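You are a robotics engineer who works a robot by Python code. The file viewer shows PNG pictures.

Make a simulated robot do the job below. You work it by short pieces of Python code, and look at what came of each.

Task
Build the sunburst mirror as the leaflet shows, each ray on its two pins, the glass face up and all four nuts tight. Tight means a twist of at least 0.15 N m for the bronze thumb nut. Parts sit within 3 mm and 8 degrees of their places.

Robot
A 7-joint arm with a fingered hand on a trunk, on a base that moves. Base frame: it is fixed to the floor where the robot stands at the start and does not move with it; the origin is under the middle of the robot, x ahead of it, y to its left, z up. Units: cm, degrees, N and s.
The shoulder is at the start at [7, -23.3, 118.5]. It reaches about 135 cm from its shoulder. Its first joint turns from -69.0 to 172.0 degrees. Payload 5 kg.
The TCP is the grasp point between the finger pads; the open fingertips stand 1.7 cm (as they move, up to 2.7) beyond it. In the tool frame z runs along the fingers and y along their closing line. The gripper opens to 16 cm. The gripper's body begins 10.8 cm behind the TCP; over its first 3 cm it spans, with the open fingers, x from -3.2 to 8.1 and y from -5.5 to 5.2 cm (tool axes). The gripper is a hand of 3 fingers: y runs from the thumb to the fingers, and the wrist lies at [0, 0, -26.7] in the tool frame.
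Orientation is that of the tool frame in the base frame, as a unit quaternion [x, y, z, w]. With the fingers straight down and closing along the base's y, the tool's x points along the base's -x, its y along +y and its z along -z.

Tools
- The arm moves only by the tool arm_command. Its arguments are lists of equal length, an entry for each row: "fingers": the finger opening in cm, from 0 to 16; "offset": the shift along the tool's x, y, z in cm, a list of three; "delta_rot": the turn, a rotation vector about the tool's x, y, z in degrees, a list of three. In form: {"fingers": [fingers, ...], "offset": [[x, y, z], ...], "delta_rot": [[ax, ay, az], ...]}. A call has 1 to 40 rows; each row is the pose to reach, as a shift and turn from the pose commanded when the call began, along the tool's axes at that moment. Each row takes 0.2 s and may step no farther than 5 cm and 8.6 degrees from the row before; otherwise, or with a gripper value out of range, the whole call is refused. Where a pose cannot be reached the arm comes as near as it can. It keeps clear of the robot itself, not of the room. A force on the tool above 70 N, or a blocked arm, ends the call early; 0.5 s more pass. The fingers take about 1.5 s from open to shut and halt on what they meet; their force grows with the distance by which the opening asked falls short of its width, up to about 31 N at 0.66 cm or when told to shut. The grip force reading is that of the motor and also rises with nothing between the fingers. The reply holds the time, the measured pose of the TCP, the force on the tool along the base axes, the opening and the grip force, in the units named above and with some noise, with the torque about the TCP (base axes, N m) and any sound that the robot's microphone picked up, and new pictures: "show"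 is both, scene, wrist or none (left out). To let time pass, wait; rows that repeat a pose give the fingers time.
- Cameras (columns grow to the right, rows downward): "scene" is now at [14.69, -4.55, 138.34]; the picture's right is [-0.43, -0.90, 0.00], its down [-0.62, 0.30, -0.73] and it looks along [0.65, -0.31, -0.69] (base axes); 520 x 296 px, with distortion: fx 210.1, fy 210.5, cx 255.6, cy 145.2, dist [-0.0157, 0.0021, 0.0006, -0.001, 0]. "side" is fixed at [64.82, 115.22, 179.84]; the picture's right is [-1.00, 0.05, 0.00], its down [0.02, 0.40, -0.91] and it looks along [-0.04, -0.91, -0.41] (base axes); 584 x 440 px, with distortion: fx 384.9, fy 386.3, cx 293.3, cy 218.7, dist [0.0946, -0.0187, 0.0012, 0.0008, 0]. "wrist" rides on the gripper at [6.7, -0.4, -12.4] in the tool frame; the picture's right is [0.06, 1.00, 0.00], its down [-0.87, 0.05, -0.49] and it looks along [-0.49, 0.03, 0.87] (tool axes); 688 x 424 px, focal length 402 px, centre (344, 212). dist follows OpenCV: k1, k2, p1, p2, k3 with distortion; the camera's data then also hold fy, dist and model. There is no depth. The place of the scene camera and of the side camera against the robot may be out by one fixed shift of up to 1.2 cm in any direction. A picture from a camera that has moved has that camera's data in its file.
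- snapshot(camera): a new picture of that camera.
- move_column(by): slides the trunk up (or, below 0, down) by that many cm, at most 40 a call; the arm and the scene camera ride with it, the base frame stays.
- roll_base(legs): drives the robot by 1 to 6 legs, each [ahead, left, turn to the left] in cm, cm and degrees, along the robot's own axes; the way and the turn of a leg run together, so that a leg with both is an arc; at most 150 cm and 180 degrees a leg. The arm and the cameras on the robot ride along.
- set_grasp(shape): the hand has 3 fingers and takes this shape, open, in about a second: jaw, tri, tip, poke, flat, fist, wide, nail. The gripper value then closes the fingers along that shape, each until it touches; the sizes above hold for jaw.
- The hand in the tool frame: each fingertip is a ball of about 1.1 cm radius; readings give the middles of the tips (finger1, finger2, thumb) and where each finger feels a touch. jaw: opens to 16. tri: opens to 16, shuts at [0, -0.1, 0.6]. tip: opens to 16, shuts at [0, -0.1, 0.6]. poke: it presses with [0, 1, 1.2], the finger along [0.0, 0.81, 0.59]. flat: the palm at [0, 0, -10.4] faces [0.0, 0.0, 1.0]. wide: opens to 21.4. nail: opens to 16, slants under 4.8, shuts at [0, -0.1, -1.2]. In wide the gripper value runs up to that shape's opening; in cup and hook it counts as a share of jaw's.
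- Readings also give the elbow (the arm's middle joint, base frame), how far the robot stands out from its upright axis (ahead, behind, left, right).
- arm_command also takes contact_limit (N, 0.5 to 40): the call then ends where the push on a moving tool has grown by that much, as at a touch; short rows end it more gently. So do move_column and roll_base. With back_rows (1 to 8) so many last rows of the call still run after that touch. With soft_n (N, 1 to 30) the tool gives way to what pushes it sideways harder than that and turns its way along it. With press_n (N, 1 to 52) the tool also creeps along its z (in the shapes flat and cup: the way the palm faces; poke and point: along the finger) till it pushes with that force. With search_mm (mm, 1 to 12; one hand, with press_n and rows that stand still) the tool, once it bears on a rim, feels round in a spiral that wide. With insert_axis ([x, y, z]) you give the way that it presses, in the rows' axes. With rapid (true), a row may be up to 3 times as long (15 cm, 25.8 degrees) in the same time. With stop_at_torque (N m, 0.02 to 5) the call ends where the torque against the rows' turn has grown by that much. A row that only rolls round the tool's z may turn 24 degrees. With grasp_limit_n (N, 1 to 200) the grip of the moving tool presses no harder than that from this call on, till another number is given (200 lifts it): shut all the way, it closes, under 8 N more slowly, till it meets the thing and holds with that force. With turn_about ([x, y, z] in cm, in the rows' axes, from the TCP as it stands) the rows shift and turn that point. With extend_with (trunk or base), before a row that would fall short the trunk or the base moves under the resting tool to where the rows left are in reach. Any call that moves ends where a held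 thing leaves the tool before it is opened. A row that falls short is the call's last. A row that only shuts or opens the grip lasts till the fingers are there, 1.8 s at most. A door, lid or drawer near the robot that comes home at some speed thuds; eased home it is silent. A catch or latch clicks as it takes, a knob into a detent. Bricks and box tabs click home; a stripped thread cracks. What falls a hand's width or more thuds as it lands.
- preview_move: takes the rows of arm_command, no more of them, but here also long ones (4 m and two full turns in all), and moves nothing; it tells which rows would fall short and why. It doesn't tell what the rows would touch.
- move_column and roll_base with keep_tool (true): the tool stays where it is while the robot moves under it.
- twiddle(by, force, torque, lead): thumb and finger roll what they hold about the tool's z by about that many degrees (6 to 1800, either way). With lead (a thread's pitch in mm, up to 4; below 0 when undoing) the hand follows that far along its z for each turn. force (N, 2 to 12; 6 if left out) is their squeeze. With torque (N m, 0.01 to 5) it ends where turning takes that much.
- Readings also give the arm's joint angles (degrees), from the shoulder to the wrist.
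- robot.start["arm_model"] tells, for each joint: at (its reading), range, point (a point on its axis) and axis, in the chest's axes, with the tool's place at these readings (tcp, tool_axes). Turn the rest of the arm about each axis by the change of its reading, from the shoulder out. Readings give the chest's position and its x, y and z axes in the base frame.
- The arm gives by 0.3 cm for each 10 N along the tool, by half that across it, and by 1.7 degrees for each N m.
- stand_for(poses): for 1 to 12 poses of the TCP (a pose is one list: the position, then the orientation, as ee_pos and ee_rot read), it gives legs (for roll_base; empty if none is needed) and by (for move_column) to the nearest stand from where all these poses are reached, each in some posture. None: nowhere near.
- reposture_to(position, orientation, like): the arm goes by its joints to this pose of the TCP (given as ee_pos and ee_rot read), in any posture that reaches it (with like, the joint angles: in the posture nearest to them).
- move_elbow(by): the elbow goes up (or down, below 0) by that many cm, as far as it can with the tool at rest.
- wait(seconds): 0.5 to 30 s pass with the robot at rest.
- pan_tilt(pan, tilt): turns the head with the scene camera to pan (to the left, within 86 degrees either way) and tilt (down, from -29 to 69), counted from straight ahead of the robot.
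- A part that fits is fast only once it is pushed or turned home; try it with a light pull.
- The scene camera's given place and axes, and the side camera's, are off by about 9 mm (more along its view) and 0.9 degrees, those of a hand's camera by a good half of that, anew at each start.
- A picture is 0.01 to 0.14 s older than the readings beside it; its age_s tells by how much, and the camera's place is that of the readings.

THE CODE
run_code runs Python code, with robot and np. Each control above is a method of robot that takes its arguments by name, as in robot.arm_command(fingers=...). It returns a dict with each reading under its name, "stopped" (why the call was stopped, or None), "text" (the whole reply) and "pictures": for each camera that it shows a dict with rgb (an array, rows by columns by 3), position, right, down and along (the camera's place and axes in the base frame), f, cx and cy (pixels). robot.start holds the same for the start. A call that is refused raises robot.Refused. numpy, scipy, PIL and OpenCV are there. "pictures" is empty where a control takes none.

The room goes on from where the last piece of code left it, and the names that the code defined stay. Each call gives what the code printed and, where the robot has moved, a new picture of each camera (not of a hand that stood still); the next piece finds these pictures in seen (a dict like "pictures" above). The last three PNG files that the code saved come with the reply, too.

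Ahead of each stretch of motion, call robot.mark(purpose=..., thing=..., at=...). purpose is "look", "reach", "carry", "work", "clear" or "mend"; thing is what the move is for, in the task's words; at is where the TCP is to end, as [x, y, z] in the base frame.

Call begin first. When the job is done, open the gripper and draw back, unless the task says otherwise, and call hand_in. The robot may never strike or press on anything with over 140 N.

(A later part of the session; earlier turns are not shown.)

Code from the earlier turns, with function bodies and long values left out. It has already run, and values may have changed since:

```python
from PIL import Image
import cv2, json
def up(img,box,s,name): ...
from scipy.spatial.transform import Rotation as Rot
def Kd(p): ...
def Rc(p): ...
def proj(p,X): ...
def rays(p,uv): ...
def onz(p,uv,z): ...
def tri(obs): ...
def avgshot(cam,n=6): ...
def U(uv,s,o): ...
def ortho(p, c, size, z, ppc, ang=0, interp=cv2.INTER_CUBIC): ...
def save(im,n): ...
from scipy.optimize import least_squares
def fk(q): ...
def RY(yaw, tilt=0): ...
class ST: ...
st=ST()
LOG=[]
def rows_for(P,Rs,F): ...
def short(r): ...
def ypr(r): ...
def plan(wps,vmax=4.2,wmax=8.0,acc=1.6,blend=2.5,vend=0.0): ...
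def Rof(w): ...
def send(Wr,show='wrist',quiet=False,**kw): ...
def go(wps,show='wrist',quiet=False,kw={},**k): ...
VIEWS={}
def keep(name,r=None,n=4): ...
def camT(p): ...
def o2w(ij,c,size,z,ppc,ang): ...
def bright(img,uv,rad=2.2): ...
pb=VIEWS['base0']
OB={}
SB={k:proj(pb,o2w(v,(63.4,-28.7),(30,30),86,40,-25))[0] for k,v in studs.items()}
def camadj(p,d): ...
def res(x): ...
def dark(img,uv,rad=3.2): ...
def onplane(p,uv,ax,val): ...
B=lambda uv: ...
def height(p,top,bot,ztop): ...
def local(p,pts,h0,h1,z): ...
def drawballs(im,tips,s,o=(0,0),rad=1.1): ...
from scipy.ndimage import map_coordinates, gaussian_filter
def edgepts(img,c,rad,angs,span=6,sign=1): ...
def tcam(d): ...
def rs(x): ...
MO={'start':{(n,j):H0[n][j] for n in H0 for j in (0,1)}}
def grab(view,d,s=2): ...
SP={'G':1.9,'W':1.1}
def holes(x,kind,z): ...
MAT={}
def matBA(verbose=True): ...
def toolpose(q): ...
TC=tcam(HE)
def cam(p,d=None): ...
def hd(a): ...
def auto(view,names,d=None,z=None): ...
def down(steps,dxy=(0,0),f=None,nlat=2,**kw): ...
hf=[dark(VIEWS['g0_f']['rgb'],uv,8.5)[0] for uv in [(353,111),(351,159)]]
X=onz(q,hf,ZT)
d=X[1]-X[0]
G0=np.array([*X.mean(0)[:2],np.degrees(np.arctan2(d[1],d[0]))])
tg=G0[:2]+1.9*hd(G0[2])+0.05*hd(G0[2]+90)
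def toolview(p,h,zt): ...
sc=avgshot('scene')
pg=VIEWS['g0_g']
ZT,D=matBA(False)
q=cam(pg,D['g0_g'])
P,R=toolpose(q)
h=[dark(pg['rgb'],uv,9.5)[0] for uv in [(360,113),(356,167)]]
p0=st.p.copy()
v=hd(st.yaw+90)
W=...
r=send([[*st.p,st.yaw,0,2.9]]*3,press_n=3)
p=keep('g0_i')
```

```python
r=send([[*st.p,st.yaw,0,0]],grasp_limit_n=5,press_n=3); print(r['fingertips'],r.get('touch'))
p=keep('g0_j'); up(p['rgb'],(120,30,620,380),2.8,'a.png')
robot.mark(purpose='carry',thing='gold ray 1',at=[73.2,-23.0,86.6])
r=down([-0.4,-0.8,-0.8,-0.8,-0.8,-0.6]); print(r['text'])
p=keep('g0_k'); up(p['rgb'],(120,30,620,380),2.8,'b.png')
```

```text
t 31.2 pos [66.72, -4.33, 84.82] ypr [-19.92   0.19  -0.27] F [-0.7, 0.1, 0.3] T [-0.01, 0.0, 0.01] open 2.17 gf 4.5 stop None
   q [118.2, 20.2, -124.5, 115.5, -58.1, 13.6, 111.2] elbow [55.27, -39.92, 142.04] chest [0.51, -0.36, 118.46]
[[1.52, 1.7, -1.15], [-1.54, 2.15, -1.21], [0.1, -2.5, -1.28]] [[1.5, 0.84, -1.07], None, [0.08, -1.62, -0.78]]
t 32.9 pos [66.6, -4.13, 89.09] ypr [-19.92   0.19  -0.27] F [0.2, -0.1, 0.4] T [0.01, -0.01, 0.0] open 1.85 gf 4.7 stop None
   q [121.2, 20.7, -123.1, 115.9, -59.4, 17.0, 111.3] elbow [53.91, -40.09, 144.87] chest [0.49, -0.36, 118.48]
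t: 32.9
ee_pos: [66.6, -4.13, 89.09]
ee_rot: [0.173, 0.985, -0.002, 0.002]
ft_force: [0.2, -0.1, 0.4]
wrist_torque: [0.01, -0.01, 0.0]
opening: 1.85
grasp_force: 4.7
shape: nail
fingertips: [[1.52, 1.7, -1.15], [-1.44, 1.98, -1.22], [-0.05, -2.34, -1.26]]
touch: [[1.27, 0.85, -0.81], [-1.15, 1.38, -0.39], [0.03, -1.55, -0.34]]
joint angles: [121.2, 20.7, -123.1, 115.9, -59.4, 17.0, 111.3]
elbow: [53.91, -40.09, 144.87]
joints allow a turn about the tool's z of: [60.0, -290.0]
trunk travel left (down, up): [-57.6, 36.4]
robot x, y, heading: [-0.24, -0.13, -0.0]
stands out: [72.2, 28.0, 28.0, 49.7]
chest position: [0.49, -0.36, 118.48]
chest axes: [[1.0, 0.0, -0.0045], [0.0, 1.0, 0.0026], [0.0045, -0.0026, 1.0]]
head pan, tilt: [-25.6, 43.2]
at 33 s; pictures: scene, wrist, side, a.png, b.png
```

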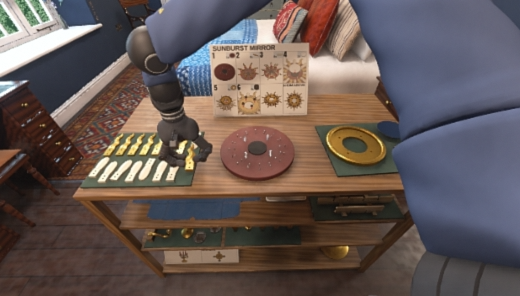

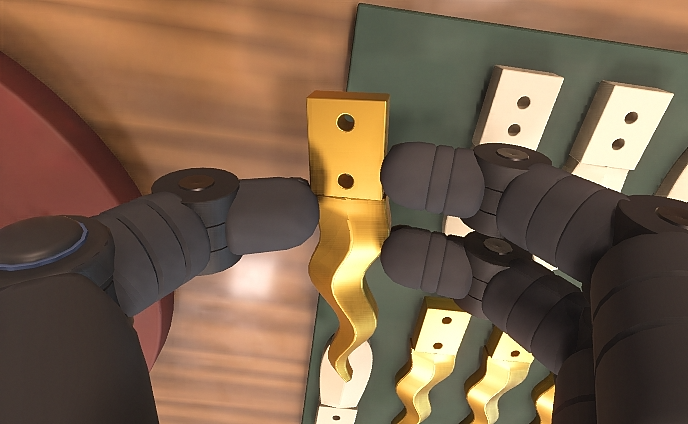

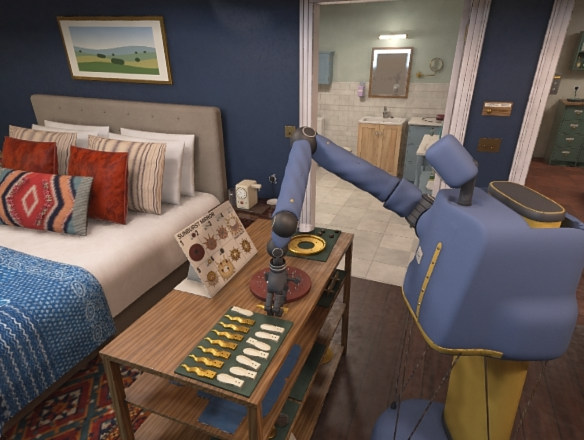

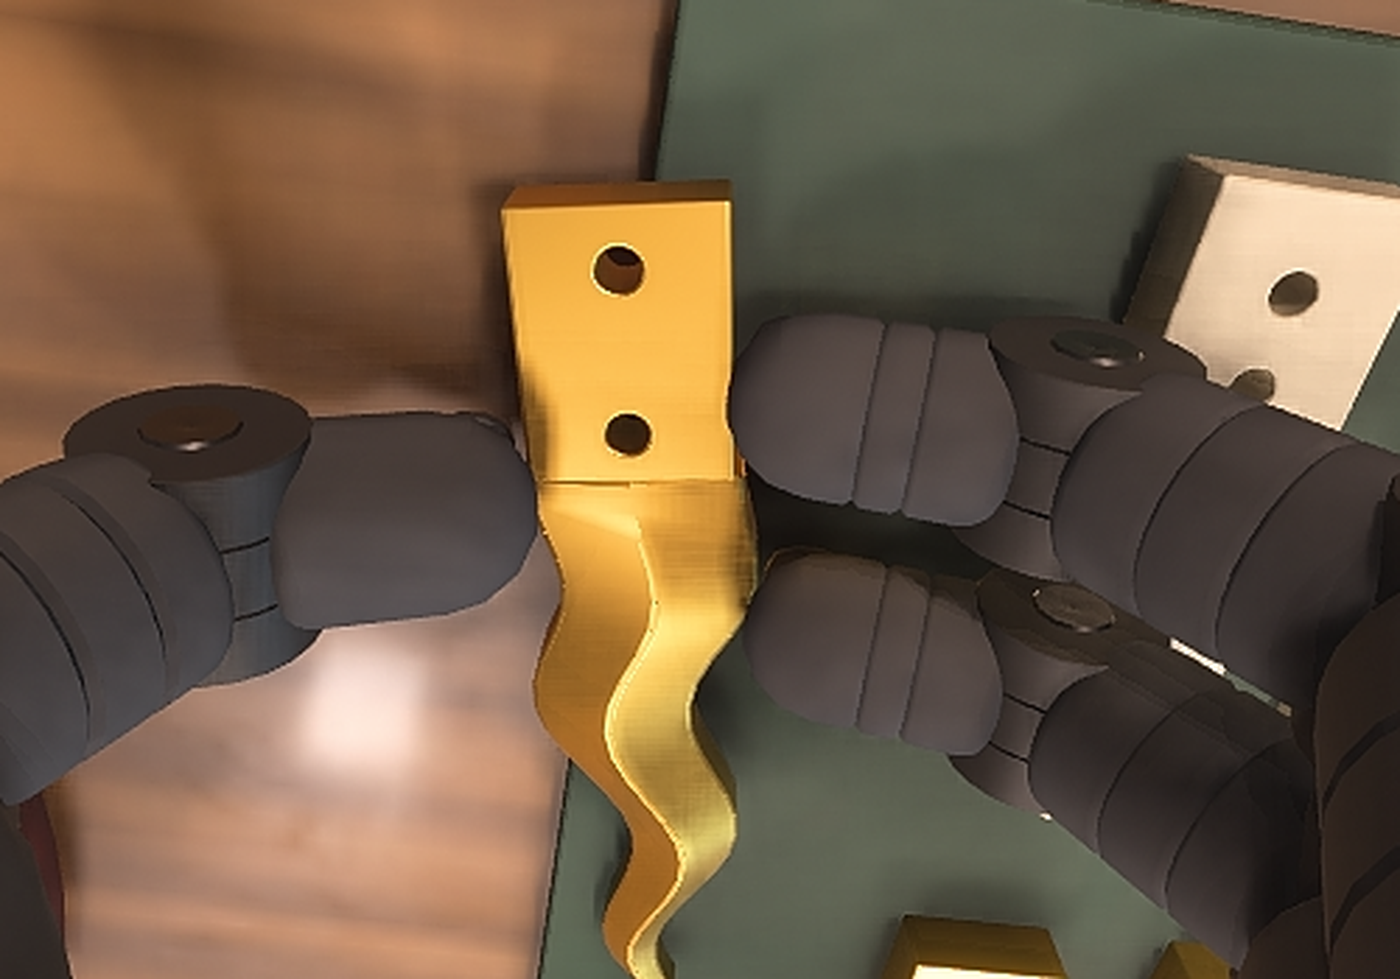

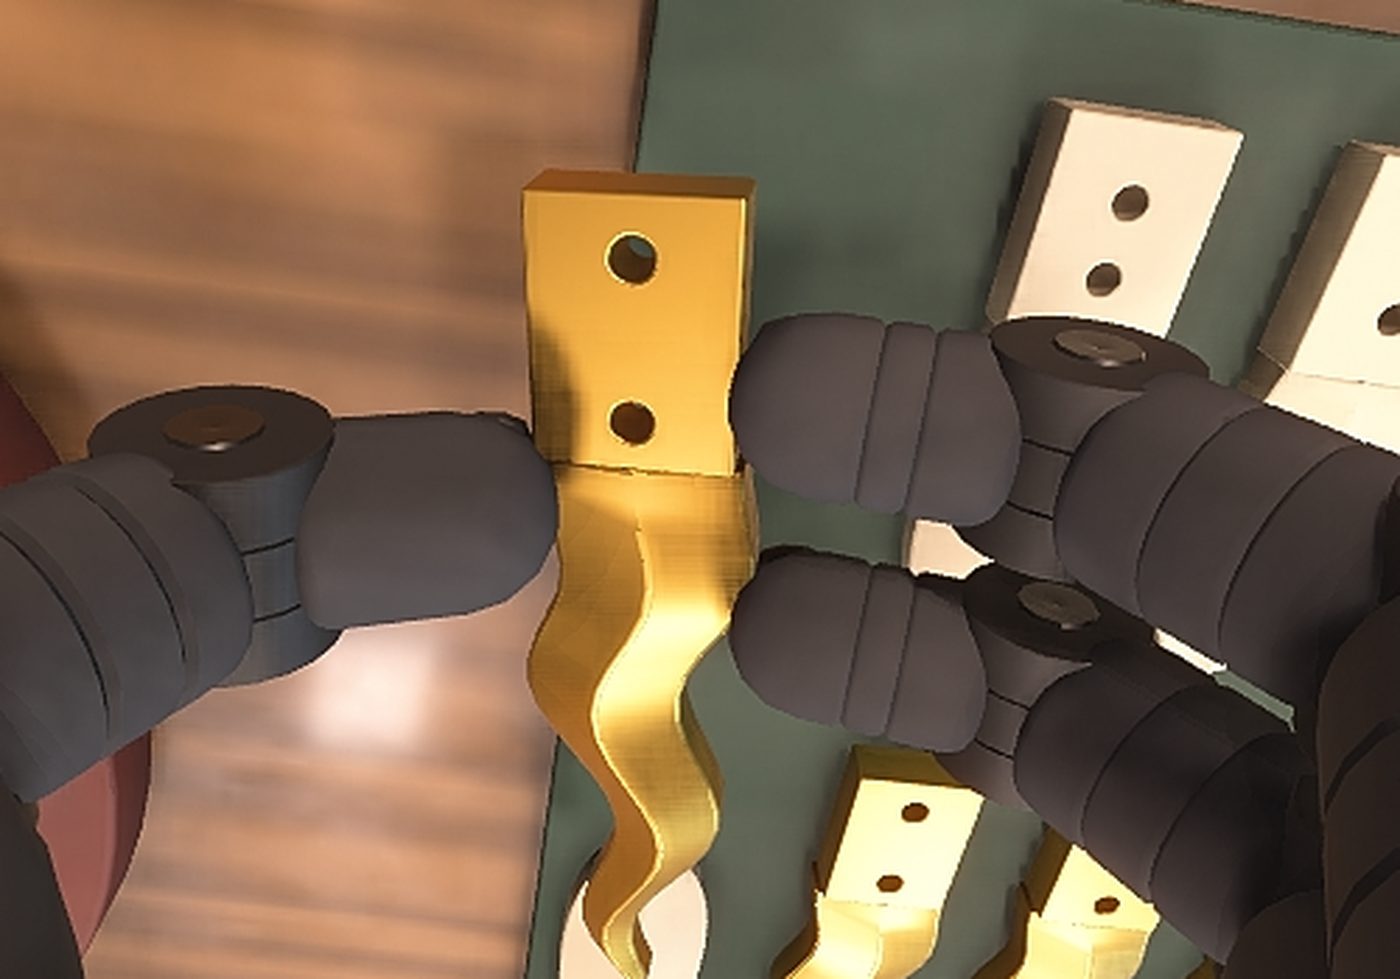

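```python
DIM={'G':dict(s0=-1.68,s1=1.52,w=1.19,t=0.8,r=0.26,sp=1.9),'W':dict(s0=-1.66,s1=1.5,w=1.19,t=0.8,r=0.26,sp=1.1)}
# ray frame: origin on the top face midway between the holes, x to the tip, y left, z up
def ray_edges(dm,campos):
    s0,s1,w,t,rr,sp=[dm[k] for k in('s0','s1','w','t','r','sp')]; E=[]
    def seg(a,b,n,tag,m=0.12):
        a=np.array(a,float);b=np.array(b,float);d=(b-a)/np.linalg.norm(b-a)
        for u in np.linspace(m,1-m,n): E.append((a+(b-a)*u,d,tag))
    seg((s0,-w,0),(s0,w,0),12,'end')
    for sg in(1,-1):
        seg((s0,sg*w,0),(s1,sg*w,0),14,'side%d'%sg,0.06)
        vis=(campos[1]*sg-w)/campos[2]*t
        if vis>0.1: seg((s0,sg*w,-t),(s1,sg*w,-t),8,'sideb%d'%sg,0.06)
        if (s0-campos[0])/campos[2]*t>0.12: seg((s0,sg*w,0),(s0,sg*w,-t),4,'vert%d'%sg,0.3)
    if (s0-campos[0])/campos[2]*t>0.1: seg((s0,-w,-t),(s0,w,-t),10,'endb')
    for j,c in enumerate((-sp/2,sp/2)):
        for a in np.linspace(0,2*np.pi,20,endpoint=False): E.append((np.array([c+rr*np.cos(a),rr*np.sin(a),0]),np.array([-np.sin(a),np.cos(a),0]),'hole%d'%j))
    return E
def search(g,uv,n,span):
    t=np.arange(-span-0.6,span+0.61,0.1); tn=np.array([-n[1],n[0]]); v=0
    for o in(-0.7,0,0.7):
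        P=uv+o*tn+t[:,None]*n
        v=v+np.stack([map_coordinates(g[...,k],[P[:,1],P[:,0]],order=1,mode='nearest') for k in range(3)],1)/3
    gr=np.linalg.norm(v[12:]-v[:-12],axis=1); i=np.argmax(gr)
    w=np.clip(gr-0.6*gr[i],0,None)*(np.abs(np.arange(len(gr))-i)<=10)
    return (w*t[6:-6]).sum()/w.sum(),gr[i]
def occluded(q,X,balls):
    v=X-q['position'];L=np.linalg.norm(v);v=v/L
    for c,rad in balls:
        w=c-q['position']; 
        if np.linalg.norm(w-(w@v)*v)<rad: return True
    return False
def fitray(img,q,kind,T0,R0,balls=[],free=(0,1,2,3,4,5),spans=(4,2.5,1.5,1.2),dims=(),prior=None):
    g=img.astype(float); T=np.array(T0,float);R=R0; dm=dict(DIM[kind])
    for span in spans:
        cp=R.inv().apply(q['position']-T); E=ray_edges(dm,cp); M=[]
        for i,(X,d,tag) in enumerate(E):
            Xw=R.apply(X)+T
            if occluded(q,Xw,balls): continue
            a,b=proj(q,[Xw,Xw+0.01*R.apply(d)]); 
            if not(4<a[0]<684 and 4<a[1]<420): continue
            tg=(b-a)/np.linalg.norm(b-a); n=np.array([-tg[1],tg[0]])
            o,s=search(g,a,n,min(span,2.0) if tag[:4] in('endb','vert') or 'sideb' in tag else span)
            if s>12: M.append((i,a+o*n,n,tag))
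        idx=[m[0] for m in M]; PU=np.array([m[1] for m in M]); N=np.array([m[2] for m in M])
        def unpack(x):
            d=np.zeros(6); d[list(free)]=x[:len(free)]; dd=dict(dm)
            for k,vv in zip(dims,x[len(free):]): dd[k]=dm[k]+vv
            return T+d[:3],R*Rot.from_rotvec(np.radians(d[3:])),dd
        def res(x):
            T1,R1,dd=unpack(x); E1=E
            if dims:
                E1=ray_edges(dd,cp)
                if len(E1)!=len(E): E1=E
            X=R1.apply(np.array([E1[i][0] for i in idx]))+T1
            e=((proj(q,X)-PU)*N).sum(1)
            return e if prior is None else np.r_[e,prior(T1,R1)]
        f=least_squares(res,np.zeros(len(free)+len(dims)),loss='cauchy',f_scale=0.35); T,R,dm=unpack(f.x)
    return dict(T=T,R=R,dm=dm,M=M,e=f.fun[:len(M)],rms=np.median(np.abs(f.fun[:len(M)]))*1.48)
def drawray(img,q,kind,T,R,box,s,M=None,name=None):
    im=np.array(Image.fromarray(img[box[1]:box[3],box[0]:box[2]]).resize((int((box[2]-box[0])*s),int((box[3]-box[1])*s)),Image.BICUBIC))
    E=ray_edges(DIM[kind],R.inv().apply(q['position']-T))
    for uv in proj(q,R.apply(np.array([e[0] for e in E]))+T): cv2.circle(im,tuple(((uv-box[:2]+0.5)*s).round().astype(int).tolist()),2,(0,255,0),-1)
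    if M:
        for m in M: cv2.circle(im,tuple(((m[1]-box[:2]+0.5)*s).round().astype(int).tolist()),1,(255,0,255),-1)
    if name: save(im,name)
    return im
def tipballs(view,q=None,rad=1.22):
    B=[]
    for t in view['r']['fingertips']:
        t=np.array(t); sg=np.sign(t[1])
        for k in range(5): B.append((t+k*np.array([0,sg*0.55,-0.25]),rad))
    if q is None: return B
    P,R=toolpose(q); return [(P+R.apply(c),r_) for c,r_ in B]
# calibrate the sizes on flat rays
for v,n in(('g0_a','G0'),('g0_b','G0'),('g0_c','G0'),('g0_d','G0'),('g0_a','W1'),('g0_b','W1'),('g0_b','W2'),('g0_c','W2')):
    q=cam(VIEWS[v],D[v]); x=MAT[n]
    o=fitray(VIEWS[v]['rgb'],q,n[0],[*x[:2],ZT],Rot.from_euler('z',x[2],degrees=True),tipballs(VIEWS[v],q),free=(0,1,5),dims=('s0','w','t','r','sp'),spans=(2.5,1.5,1.2))
    print(v,n,o['T'],{k:round(float(a),3) for k,a in o['dm'].items()},round(o['rms'],2))
```

```text
g0_a G0 [65.556 -2.174 85.64 ] {'s0': -1.648, 's1': 1.52, 'w': 1.177, 't': 0.953, 'r': 0.256, 'sp': 1.897} 0.18
g0_b G0 [65.557 -2.179 85.64 ] {'s0': -1.647, 's1': 1.52, 'w': 1.178, 't': 0.953, 'r': 0.254, 'sp': 1.898} 0.21
g0_c G0 [65.555 -2.179 85.64 ] {'s0': -1.642, 's1': 1.52, 'w': 1.178, 't': 0.987, 'r': 0.259, 'sp': 1.895} 0.2
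g0_d G0 [65.552 -2.183 85.64 ] {'s0': -1.637, 's1': 1.52, 'w': 1.178, 't': 1.0, 'r': 0.26, 'sp': 1.896} 0.24
g0_a W1 [66.577  2.605 85.64 ] {'s0': -1.645, 's1': 1.5, 'w': 1.189, 't': 0.963, 'r': 0.247, 'sp': 1.098} 0.14
g0_b W1 [66.577  2.604 85.64 ] {'s0': -1.64, 's1': 1.5, 'w': 1.188, 't': 0.976, 'r': 0.244, 'sp': 1.099} 0.15
g0_b W2 [68.378  6.618 85.64 ] {'s0': -1.643, 's1': 1.5, 'w': 1.193, 't': 0.951, 'r': 0.243, 'sp': 1.094} 0.15
g0_c W2 [68.376  6.619 85.64 ] {'s0': -1.643, 's1': 1.5, 'w': 1.189, 't': 0.953, 'r': 0.246, 'sp': 1.095} 0.12
at 33 s; pictures: none, as the robot has not moved
```

```python
for k in 'GW': DIM[k].update(s0=-1.643,w=1.178 if k=='G' else 1.189,t=0.92,r=0.257 if k=='G' else 0.246)
for v,n in(('g0_a','G1'),('g0_b','G1'),('g0_c','G1'),('g0_d','G1'),('g0_g','G1'),('g0_g','G2'),('g0_g','W2'),('g0_e','W2')):
    q=cam(VIEWS[v],D[v]); x=MAT[n]
    o=fitray(VIEWS[v]['rgb'],q,n[0],[*x[:2],ZT],Rot.from_euler('z',x[2],degrees=True),tipballs(VIEWS[v],q),free=(0,1,5),dims=('s0','w','t'),spans=(2.5,1.5,1.2))
    print(v,n,o['T'],{k:round(float(a),3) for k,a in o['dm'].items()},round(o['rms'],2))
FLIP=Rot.from_euler('y',180,degrees=True)   # ray level in the tool frame, root toward the camera
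def held(view,kind,huv,R0=None,zt=-0.85,show=None,flip=False):
    X=onplane(TC,huv,2,zt); d=X[1]-X[0]; Rb=FLIP*Rot.from_euler('z',np.arctan2(d[1],-d[0]))
    o=fitray(view['rgb'],TC,kind,X.mean(0),Rb if R0 is None else R0,tipballs(view),spans=(4,3,2,1.5,1.2))
    e=(FLIP.inv()*o['R']).as_euler('ZYX',degrees=True); o['ypr']=e
    print('held T',o['T'],'yaw,pitch,roll',e,'rms',round(o['rms'],2),len(o['M']))
    if show:
        c=proj(TC,o['T'])[0].round().astype(int); drawray(view['rgb'],TC,kind,o['T'],o['R'],(c[0]-75,max(0,c[1]-75),c[0]+75,max(0,c[1]-75)+150),6,o['M'],show)
    return o
pk=VIEWS['g0_k']; h=[dark(pk['rgb'],uv,10)[0] for uv in [(346,122),(346,181)]]
o=held(pk,'G',h,show='a.png')
o=held(pk,'G',h,R0=FLIP*Rot.from_euler('ZYX',[3,0,15],degrees=True),show='b.png')
pj=VIEWS['g0_j']; h=[dark(pj['rgb'],uv,10)[0] for uv in [(341,126),(344,185)]]
o=held(pj,'G',h,show='c.png')
```

```text
g0_a G1 [77.463 -2.258 85.64 ] {'s0': -1.662, 's1': 1.52, 'w': 1.181, 't': 0.94, 'r': 0.257, 'sp': 1.9} 0.18
g0_b G1 [77.459 -2.255 85.64 ] {'s0': -1.657, 's1': 1.52, 'w': 1.185, 't': 0.951, 'r': 0.257, 'sp': 1.9} 0.13
g0_c G1 [77.459 -2.263 85.64 ] {'s0': -1.649, 's1': 1.52, 'w': 1.181, 't': 0.964, 'r': 0.257, 'sp': 1.9} 0.16
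g0_d G1 [77.455 -2.259 85.64 ] {'s0': -1.647, 's1': 1.52, 'w': 1.182, 't': 0.97, 'r': 0.257, 'sp': 1.9} 0.15
g0_g G1 [77.456 -2.261 85.64 ] {'s0': -1.64, 's1': 1.52, 'w': 1.182, 't': 0.973, 'r': 0.257, 'sp': 1.9} 0.12
g0_g G2 [79.265  1.763 85.64 ] {'s0': -1.654, 's1': 1.52, 'w': 1.191, 't': 0.954, 'r': 0.257, 'sp': 1.9} 0.15
g0_g W2 [68.373  6.617 85.64 ] {'s0': -1.645, 's1': 1.5, 'w': 1.189, 't': 0.955, 'r': 0.246, 'sp': 1.1} 0.16
g0_e W2 [68.376  6.619 85.64 ] {'s0': -1.649, 's1': 1.5, 'w': 1.192, 't': 0.954, 'r': 0.246, 'sp': 1.1} 0.11
held T [ 1.893 -0.484 -0.662] yaw,pitch,roll [ 3.643  0.489 11.527] rms 0.4 91
held T [ 1.892 -0.485 -0.659] yaw,pitch,roll [ 3.6    0.478 11.474] rms 0.39 90
held T [ 1.827 -0.576 -0.847] yaw,pitch,roll [6.71  0.043 5.038] rms 0.27 89
at 33 s; pictures: a.png, b.png, c.png
```

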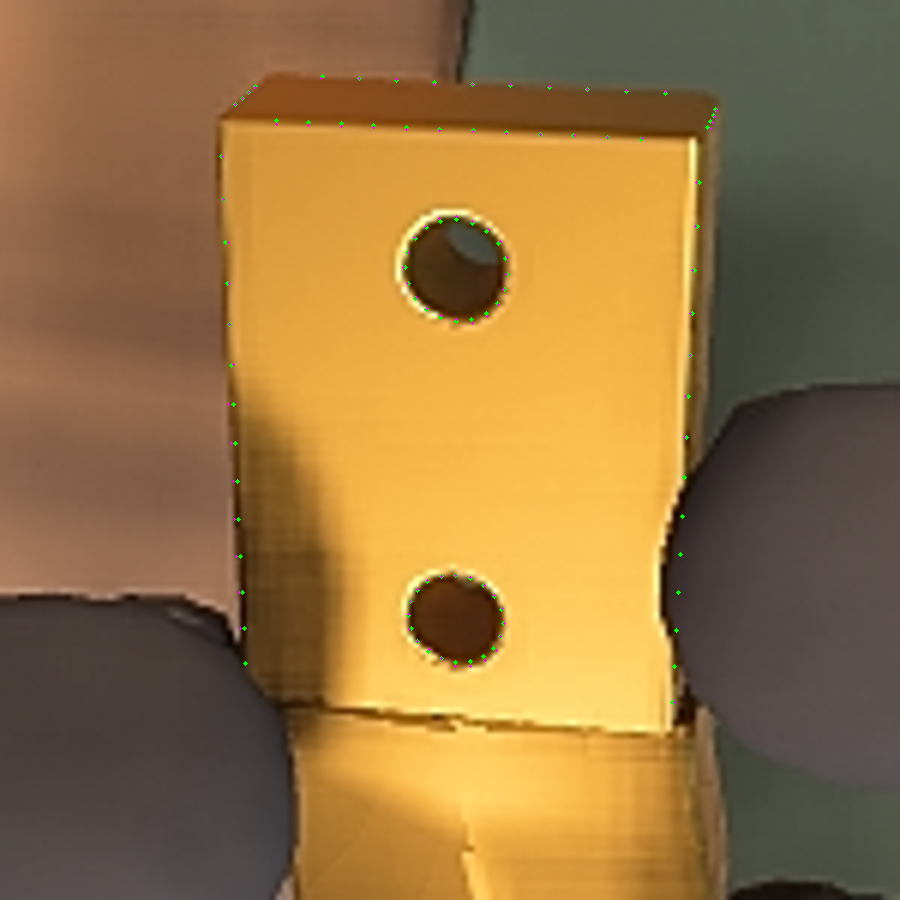

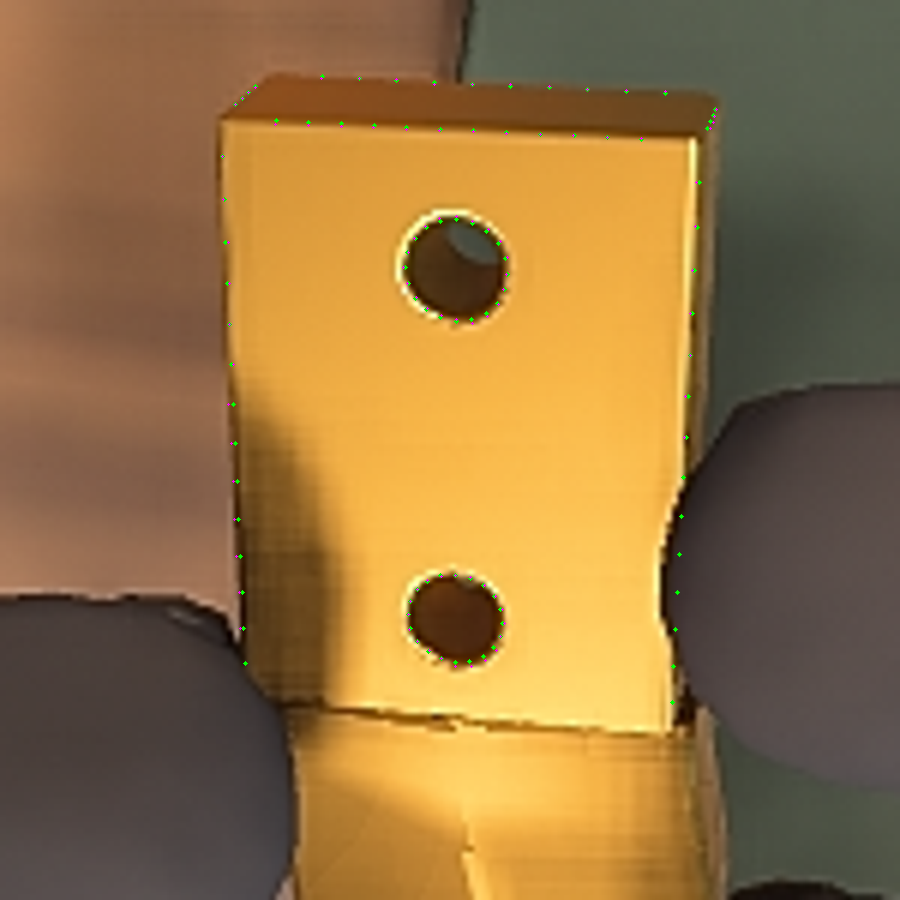

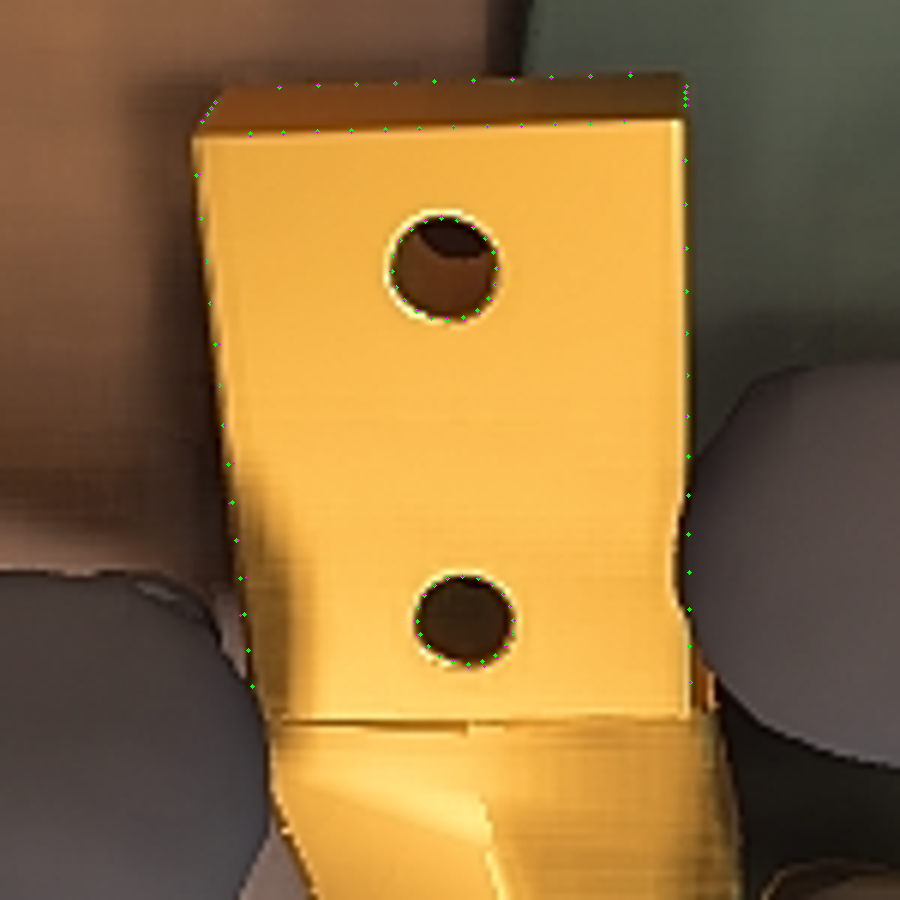

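```python
for k in 'GW': DIM[k].update(s0=-1.647,t=0.96)
def pinxy(Bp,k,j):
    rr=Bp['R']+(j-0.5)*(1.9 if k%2==0 else 1.1); a=np.radians(Bp['a']+22.5*k); return np.array([Bp['c'][0]+rr*np.cos(a),Bp['c'][1]+rr*np.sin(a),Bp['zp']])
def res(x):
    Bp=dict(c=x[:2],a=x[2],R=x[3],zp=x[4]); q=cam(pb,np.r_[x[5:8],0,0,0])
    return np.r_[(proj(q,[pinxy(Bp,*kj) for kj in OB])-np.array(list(OB.values()))).ravel()/0.1,x[5:]/0.3]
f=least_squares(res,[65,-27,-21,9.2,87,0,0,0]); print(f.x,np.std(f.fun)*0.1)
J=f.jac; print('sd',np.sqrt(np.diag(np.linalg.inv(J.T@J))))
BP=dict(c=f.x[:2].copy(),a=f.x[2],R=f.x[3],zp=f.x[4]); qb=cam(pb,np.r_[f.x[5:8],0,0,0])
# studs: radius and top height
def res(x): 
    return (proj(qb,[[*(BP['c']+x[0]*hd(BP['a']+22.5*k)),x[1]] for k in SB])-np.array(list(SB.values()))).ravel()
f2=least_squares(res,[6,89]); print('studs',f2.x,f2.fun)
# rim and boss circles
def circfit(q,img,c,r0,z0,angs,span=3):
    x=np.array([r0,z0],float); g=img.astype(float)
    for it in range(3):
        M=[]
        for a in angs:
            P=np.array([[*(c+x[0]*hd(a)),x[1]],[*(c+x[0]*hd(a+0.1)),x[1]]]); u,v=proj(q,P); t=(v-u)/np.linalg.norm(v-u); n=np.array([-t[1],t[0]])
            o,s=search(g,u,n,span); M.append((u+o*n,n))
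        f=least_squares(lambda y:[(proj(q,[*(c+y[0]*hd(a)),y[1]])[0]-m[0])@m[1] for a,m in zip(angs,M)],x,loss='cauchy',f_scale=0.4); x=f.x
    return x,np.median(np.abs(f.fun))
print('rim',circfit(qb,pb['rgb'],BP['c'],13.4,85.8,np.arange(0,360,6),5))
print('boss',circfit(qb,pb['rgb'],BP['c'],3.5,86.5,np.arange(0,360,8),5))
im=np.array(up(pb['rgb'],(290,240,470,350),7,'a.png'))
for k in(14,15,0,1,2):
    for j in(0,1):
        for dz,col in((0,(0,255,0)),(-0.8,(0,255,255)),(-1.0,(0,0,255))):
            X=pinxy(BP,k,j)+[0,0,dz]; rr=0.15 if dz else 0.07
            uv=(proj(qb,[X+rr*np.r_[hd(a),0] for a in range(0,361,20)])-[290,240]+0.5)*7; cv2.polylines(im,[uv.round().astype(np.int32)],False,col,1)
save(im,'a.png')
```

```text
[ 65.7   -28.02  -21.038   9.227  86.717   0.146   0.325   0.   ] 0.1013861725890553
sd [0.034 0.077 0.3   0.015 0.039 0.024 0.024 0.3  ]
studs [ 6.048 88.59 ] [ 0.14   0.118  0.123  0.124  0.001 -0.047  0.117 -0.237]
rim (array([13.447, 85.762]), np.float64(0.20770982115877526))
boss (array([ 3.486, 86.455]), np.float64(0.12023291921319286))
at 33 s; pictures: a.png
```

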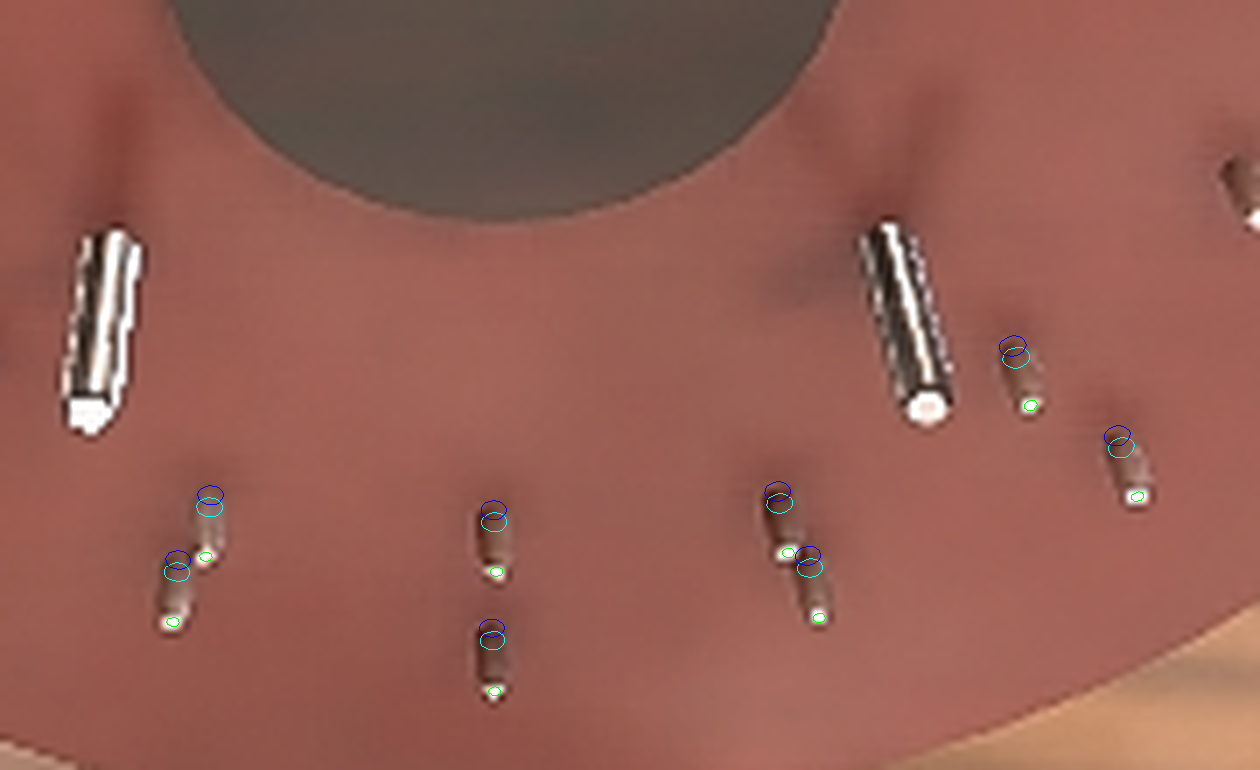

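```python
def E2R(e): return Rot.from_euler('ZYX',e,degrees=True)*FLIP
def R2E(R,near=None):
    e=(R*FLIP.inv()).as_euler('ZYX',degrees=True)
    if near is not None: e[0]+=360*np.round((near-e[0])/360)
    return e
st.e=R2E(st.R,st.yaw)
def plan(wps,vmax=4.2,wmax=8.0,acc=1.6,blend=2.5):
    """wps: (x,y,z,yaw,pitch,roll,fingers); rounded polyline, eased."""
    W=np.array([[*st.p,*st.e,st.f]]+[list(w) for w in wps],float)
    def cost(d): return np.maximum.reduce([np.linalg.norm(d[...,:3],axis=-1),np.linalg.norm(d[...,3:6],axis=-1)*vmax/wmax,np.abs(d[...,6])*vmax/2.2*0.9])
    L=cost(np.diff(W,axis=0)); W=W[np.r_[True,L>1e-6]]
    if len(W)==1: return W.copy()
    L=cost(np.diff(W,axis=0)); pts=[W[0]]
    bl=np.broadcast_to(blend,(max(1,len(W)-2),))
    for i in range(1,len(W)-1):
        b0=min(bl[i-1]/L[i-1],0.5 if i>1 else 0.8); b1=min(bl[i-1]/L[i],0.5 if i<len(W)-2 else 0.8)
        A=W[i]+(W[i-1]-W[i])*b0; B_=W[i]+(W[i+1]-W[i])*b1
        for t in np.linspace(0,1,12): pts.append((1-t)**2*A+2*t*(1-t)*W[i]+t*t*B_)
    pts.append(W[-1]); pts=np.array(pts)
    s=np.r_[0,np.cumsum(cost(np.diff(pts,axis=0))+1e-9)]; Lt=s[-1]; ta=vmax/acc
    if Lt<vmax*ta: ta=np.sqrt(Lt/acc); v=acc*ta; T=2*ta
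    else: v=vmax; T=Lt/v+ta
    n=max(1,int(np.ceil(T))); tt=np.arange(1,n+1)*T/n
    ss=np.where(tt<ta,0.5*acc*tt**2,np.where(tt>T-ta,Lt-0.5*acc*(T-tt)**2,v*(tt-ta/2)))
    return np.stack([np.interp(ss,s,pts[:,k]) for k in range(7)],1)
def short(r):
    print('t',r['t'],'pos',r['ee_pos'],'E',np.round(R2E(Rot.from_quat(r['ee_rot']),st.e[0]),2),'F',r['ft_force'],'T',r['wrist_torque'],'open',r['opening'],'gf',r['grasp_force'],'q7',r['joint angles'][6],'| stop:',r['stopped'])
    print('    cmd',st.p.round(2),st.e.round(2),'tips',r['fingertips'],'touch',r.get('touch'),r.get('sound',''))
def sync(r=None):
    r=r or st.last; st.p=np.array(r['ee_pos']); st.R=Rot.from_quat(r['ee_rot']); st.e=R2E(st.R,st.e[0])
def send(Wr,show='wrist',quiet=False,**kw):
    Wr=np.array(Wr,float); r=None
    for i in range(0,len(Wr),40):
        w=Wr[i:i+40]; Rs=[E2R(x[3:6]) for x in w]
        a=rows_for([x[:3] for x in w],Rs,w[:,6])
        if show and i+40>=len(Wr): a['show']=show
        r=robot.arm_command(**a,**kw); st.last=r; st.f=w[-1,6]
        st.p=w[-1,:3].copy(); st.R=Rs[-1]; st.e=w[-1,3:6].copy()
        if r['stopped']:
            if 'line' in r['stopped']:   # stays on the row's line
                Pm=np.array(r['ee_pos']); k=np.argmin(np.abs(w[:,2]-Pm[2])); st.p=np.r_[w[k,:2],Pm[2]]; st.R=Rs[k]; st.e=w[k,3:6].copy(); st.f=w[k,6]
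            else: sync(r)
            break
        elif 'soft_n' in kw or 'search_mm' in kw: sync(r)
        elif 'press_n' in kw: st.p[2]=r['ee_pos'][2]
    LOG.append(r)
    if not quiet: short(r)
    return r
def go(wps,show='wrist',quiet=False,kw={},**k): return send(plan(wps,**k),show=show,quiet=quiet,**kw)
def down(steps,dxy=(0,0),f=None,nlat=2,de=(0,0,0),**kw):
    W=[];z=st.p[2]
    for i,s in enumerate(steps):
        z-=s; a=min(1,(i+1)/nlat); W.append([st.p[0]+a*dxy[0],st.p[1]+a*dxy[1],z,*(st.e+a*np.array(de)),st.f if f is None else f])
    return send(W,**kw)
BP['z0']=85.79
def slotpose(k,H,lift,pitch=0.,roll=0.):
    """tool pose that puts the held ray's underside (between its holes) `lift` over the base at slot k"""
    th=BP['a']+22.5*k; Rw=Rot.from_euler('ZYX',[th,pitch,roll],degrees=True)
    Tb=np.r_[BP['c']+BP['R']*hd(th),BP['z0']+lift]; Tw=Tb+Rw.apply([0,0,0.96])
    Rt=Rw*H['R'].inv(); return Tw-Rt.apply(H['T']),Rt
pk=VIEWS['g0_k']; H=held(pk,'G',[dark(pk['rgb'],uv,10)[0] for uv in [(346,122),(346,181)]])
P,R=slotpose(0,H,1.5,pitch=-1,roll=2); e=R2E(R,st.e[0]); print(P,e)
sync()
r=go([(*st.p[:2]+[0.6,-1.5],90.4,*st.e,0),(*P[:2]+[-0.3,1.0],90.4,*e,0),(*P,*e,0)],acc=1.2)
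p=keep('g0_l'); up(p['rgb'],(0,0,688,424),2,'a.png')
```

```text
held T [ 1.872 -0.483 -0.609] yaw,pitch,roll [ 3.523  0.199 10.144] rms 0.32 90
[ 76.168 -31.784  87.634] [-24.499  -1.694  -8.056]
t 35.6 pos [76.07, -32.07, 87.61] E [-24.8   -1.33  -8.16] F [0.5, -1.4, -1.1] T [0.0, 0.02, 0.01] open 1.83 gf 4.8 q7 85.7 | stop: None
    cmd [ 76.17 -31.78  87.63] [-24.5   -1.69  -8.06] tips [[1.52, 1.7, -1.15], [-1.44, 1.98, -1.22], [-0.05, -2.34, -1.26]] touch [[1.32, 0.86, -0.83], [-1.07, 1.23, -0.36], [0.02, -1.47, -0.21]]
at 36 s; pictures: scene, wrist, side, a.png
```

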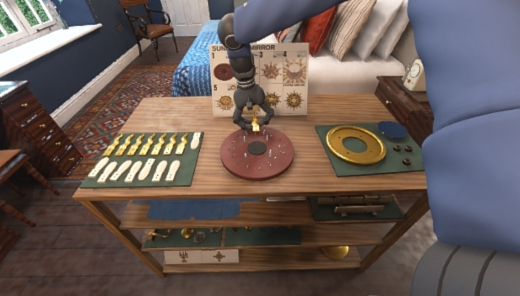

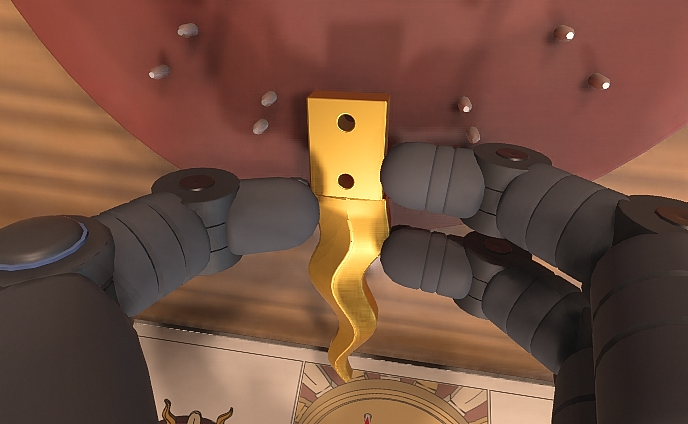

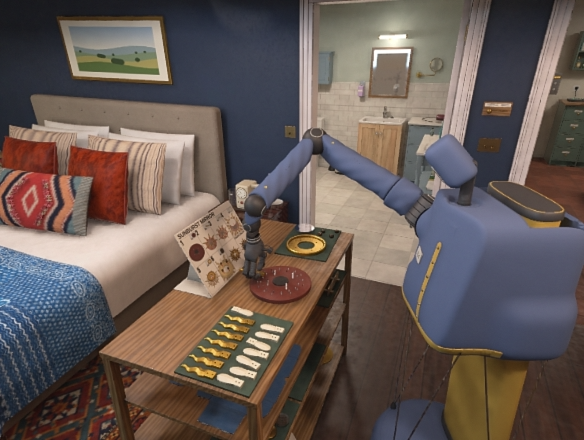

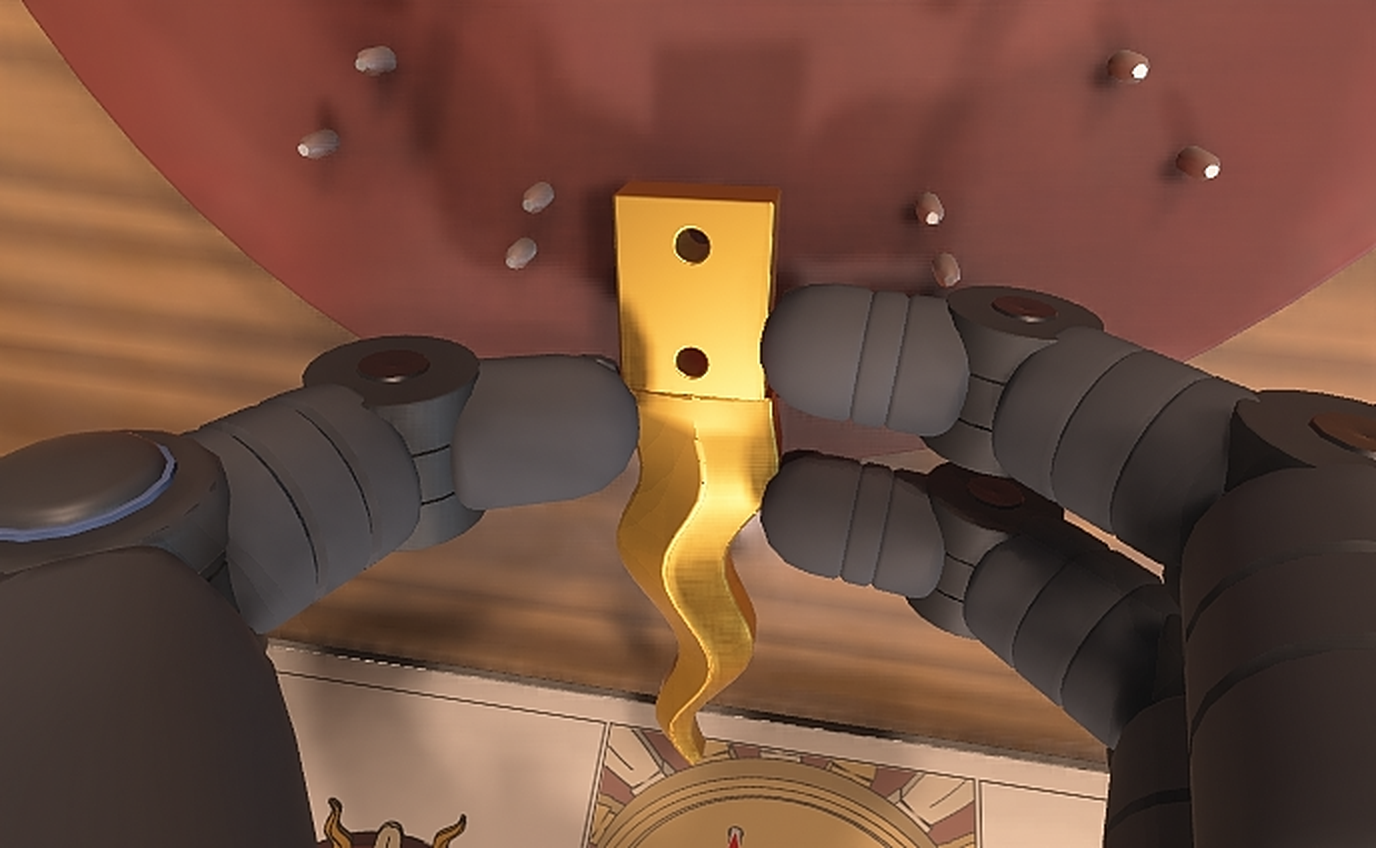

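```python
from scipy.spatial import ConvexHull
PIN=dict(r=0.15,rt=0.075,ch=0.2)
PLACED={}   # slot -> True once a ray covers it
def pinmodel(k,j):
    c=pinxy(BP,k,j); a=np.radians(np.arange(0,360,15)); ring=np.c_[np.cos(a),np.sin(a),0*a]
    return np.r_[c+ring*PIN['rt'],c+ring*PIN['r']-[0,0,PIN['ch']],c+ring*PIN['r']-[0,0,BP['zp']-BP['z0']]]
def handballs(view,q,H=None,kind='G'):
    P,R=toolpose(q); B=[]
    for t in view['r']['fingertips']:
        t=np.array(t); sg=np.sign(t[1]) or 1
        for d,rad in [((0,0,0),1.25),((0,0.8,-0.35),1.25),((0,1.6,-0.7),1.3),((0,2.3,-1.0),1.6),((0,3.3,-1.8),1.7),((0,4.3,-3.0),1.8),((0,5.0,-4.5),2.1)]:
            B.append((P+R.apply(t+np.array(d)*[1,sg,1]),rad))
    if H is not None:
        for s in np.arange(-1.0,10.5 if kind=='G' else 7,0.7): B.append((P+R.apply(H['T']+H['R'].apply([s,0,-0.45])),1.6))
    return B
def locate(view,H=None,kind='G',d0=None,show=None,coarse=0.6,verbose=True,rimok=True):
    img=view['rgb'].astype(float); d=np.zeros(6) if d0 is None else np.array(d0,float)
    q=cam(view,d); B=handballs(view,q,H,kind)
    def inside(uv,m=10): return m<uv[0]<688-m and m<uv[1]<424-m
    pins=[(k,j) for k in range(16) for j in(0,1) if k not in PLACED and inside(proj(q,pinxy(BP,k,j)-[0,0,.45])[0],14) and not occluded(q,pinxy(BP,k,j),B) and not occluded(q,pinxy(BP,k,j)-[0,0,.9],B)]
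    nr=gaussian_filter((img[...,1]+img[...,2])/2/(img[...,0]+5),1.0); nr=np.clip(nr-gaussian_filter(nr,9),0,0.15)
    if coarse and pins:
        X=np.array([pinxy(BP,*kj)-[0,0,dz] for kj in pins for dz in(0.0,0.25,0.5)]); best=(-1,)
        for dx in np.arange(-coarse,coarse+.01,0.06):
            for dy in np.arange(-coarse,coarse+.01,0.06):
                for dz in(-0.2,0,0.2):
                    uv=proj(q,X-[dx,dy,dz]); s=map_coordinates(nr,[uv[:,1],uv[:,0]],order=1).mean()
                    if s>best[0]: best=(s,dx,dy,dz)
        d[3:]+=best[1:]
    for span in(3,2,1.5):
        q=cam(view,d); B=handballs(view,q,H,kind); PX=[];PU=[];N=[];WT=[]
        for kj in pins:
            X=pinmodel(*kj); uv=proj(q,X); hv=ConvexHull(uv).vertices; cen=uv[hv].mean(0)
            for a,b in zip(hv,np.roll(hv,-1)):
                L=np.linalg.norm(uv[b]-uv[a]); n_=int(np.ceil(L/2.5))
                if a>=48 and b>=48: wt=0.3
                else: wt=1
                for u in(np.arange(n_)+0.5)/n_:
                    Xp=X[a]+(X[b]-X[a])*u; pu=uv[a]+(uv[b]-uv[a])*u; t=(uv[b]-uv[a])/L; n=np.array([-t[1],t[0]])
                    o,s=search(img,pu,n,span)
                    if s>10: PX.append(Xp);PU.append(pu+o*n);N.append(n);WT.append(wt*min(1,L/n_/2.5)**0.5)
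        for k,pl in PLACED.items(): pass
        if rimok:
            for a in np.arange(0,360,2.0):
                Xp=np.r_[BP['c']+BP['rr']*hd(a),BP['zr']]
                da=(a-BP['a'])%22.5; kk=int(np.round((a-BP['a'])/22.5))%16
                if kk in PLACED and min(da,22.5-da)<10.5: continue
                if occluded(q,Xp,B): continue
                if (Xp[:2]-q['position'][:2])@hd(a)<1.0: continue
                u,v=proj(q,[Xp,np.r_[BP['c']+BP['rr']*hd(a+0.1),BP['zr']]])
                if not inside(u,5) or (Xp-q['position'])@q['along']<3: continue
                t=(v-u)/np.linalg.norm(v-u); n=np.array([-t[1],t[0]]); o,s=search(img,u,n,span+0.5)
                if s>10: PX.append(Xp);PU.append(u+o*n);N.append(n);WT.append(0.7)
        PX,PU,N,WT=map(np.array,(PX,PU,N,WT))
        def res(x): return np.r_[((proj(cam(view,x),PX)-PU)*N).sum(1)*WT,x[:3]/0.25*0.5,x[3:]/0.2*0.5]
        f=least_squares(res,d,loss='cauchy',f_scale=0.5); d=f.x
    q=cam(view,d); e=f.fun[:len(PX)]
    if verbose: print('locate d',d,'pins',pins,'n',len(PX),'rms',(np.median(np.abs(e/WT))*1.48).round(2))
    if show:
        s=4; im=np.array(Image.fromarray(view['rgb'][:230,100:640]).resize((540*3,230*3),Image.BICUBIC))
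        for uv in proj(q,PX): cv2.circle(im,tuple(((uv-[100,0]+0.5)*3).round().astype(int).tolist()),1,(0,255,0),-1)
        save(im,show)
    return d,q
BP['rr']=13.447;BP['zr']=85.762
def misfit(k,q,H,kind):
    """hole undersides minus pins in the slot's axes (radial, tangential), height over the base, ray's angles"""
    P,R=toolpose(q); th=BP['a']+22.5*k; Rw=R*H['R']; Tw=P+R.apply(H['T']); sp=SP[kind]; out=[]
    for j in(0,1):
        Xh=Tw+Rw.apply([(j-0.5)*sp,0,-0.96]); dd=Xh-pinxy(BP,k,j); out.append([dd[:2]@hd(th),dd[:2]@hd(th+90),Xh[2]-BP['z0']])
    e=Rw.as_euler('ZYX',degrees=True); e[0]=(e[0]-th+180)%360-180
    return np.array(out),e
pl=VIEWS['g0_l']; h=[dark(pl['rgb'],uv,10)[0] for uv in [(346,122),(346,181)]]
H=held(pl,'G',h,R0=H['R'],show='a.png')
d,q=locate(pl,H,show='b.png'); print(misfit(0,q,H,'G')); print(toolpose(q)[0],R2E(toolpose(q)[1]))
```

```text
held T [ 1.877 -0.468 -0.625] yaw,pitch,roll [ 3.575  0.099 11.691] rms 0.31 93
locate d [ 0.206  0.301 -0.236 -0.053 -0.033  0.002] pins [(1, 0), (1, 1), (2, 0), (2, 1), (14, 0), (14, 1), (15, 0), (15, 1)] n 286 rms 0.75
(array([[-0.116, -0.292,  1.469],
       [-0.116, -0.308,  1.481]]), array([-0.475, -0.364,  3.543]))
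[ 75.938 -32.082  87.57 ] [-25.038  -0.968  -8.104]
at 36 s; pictures: a.png, b.png
```

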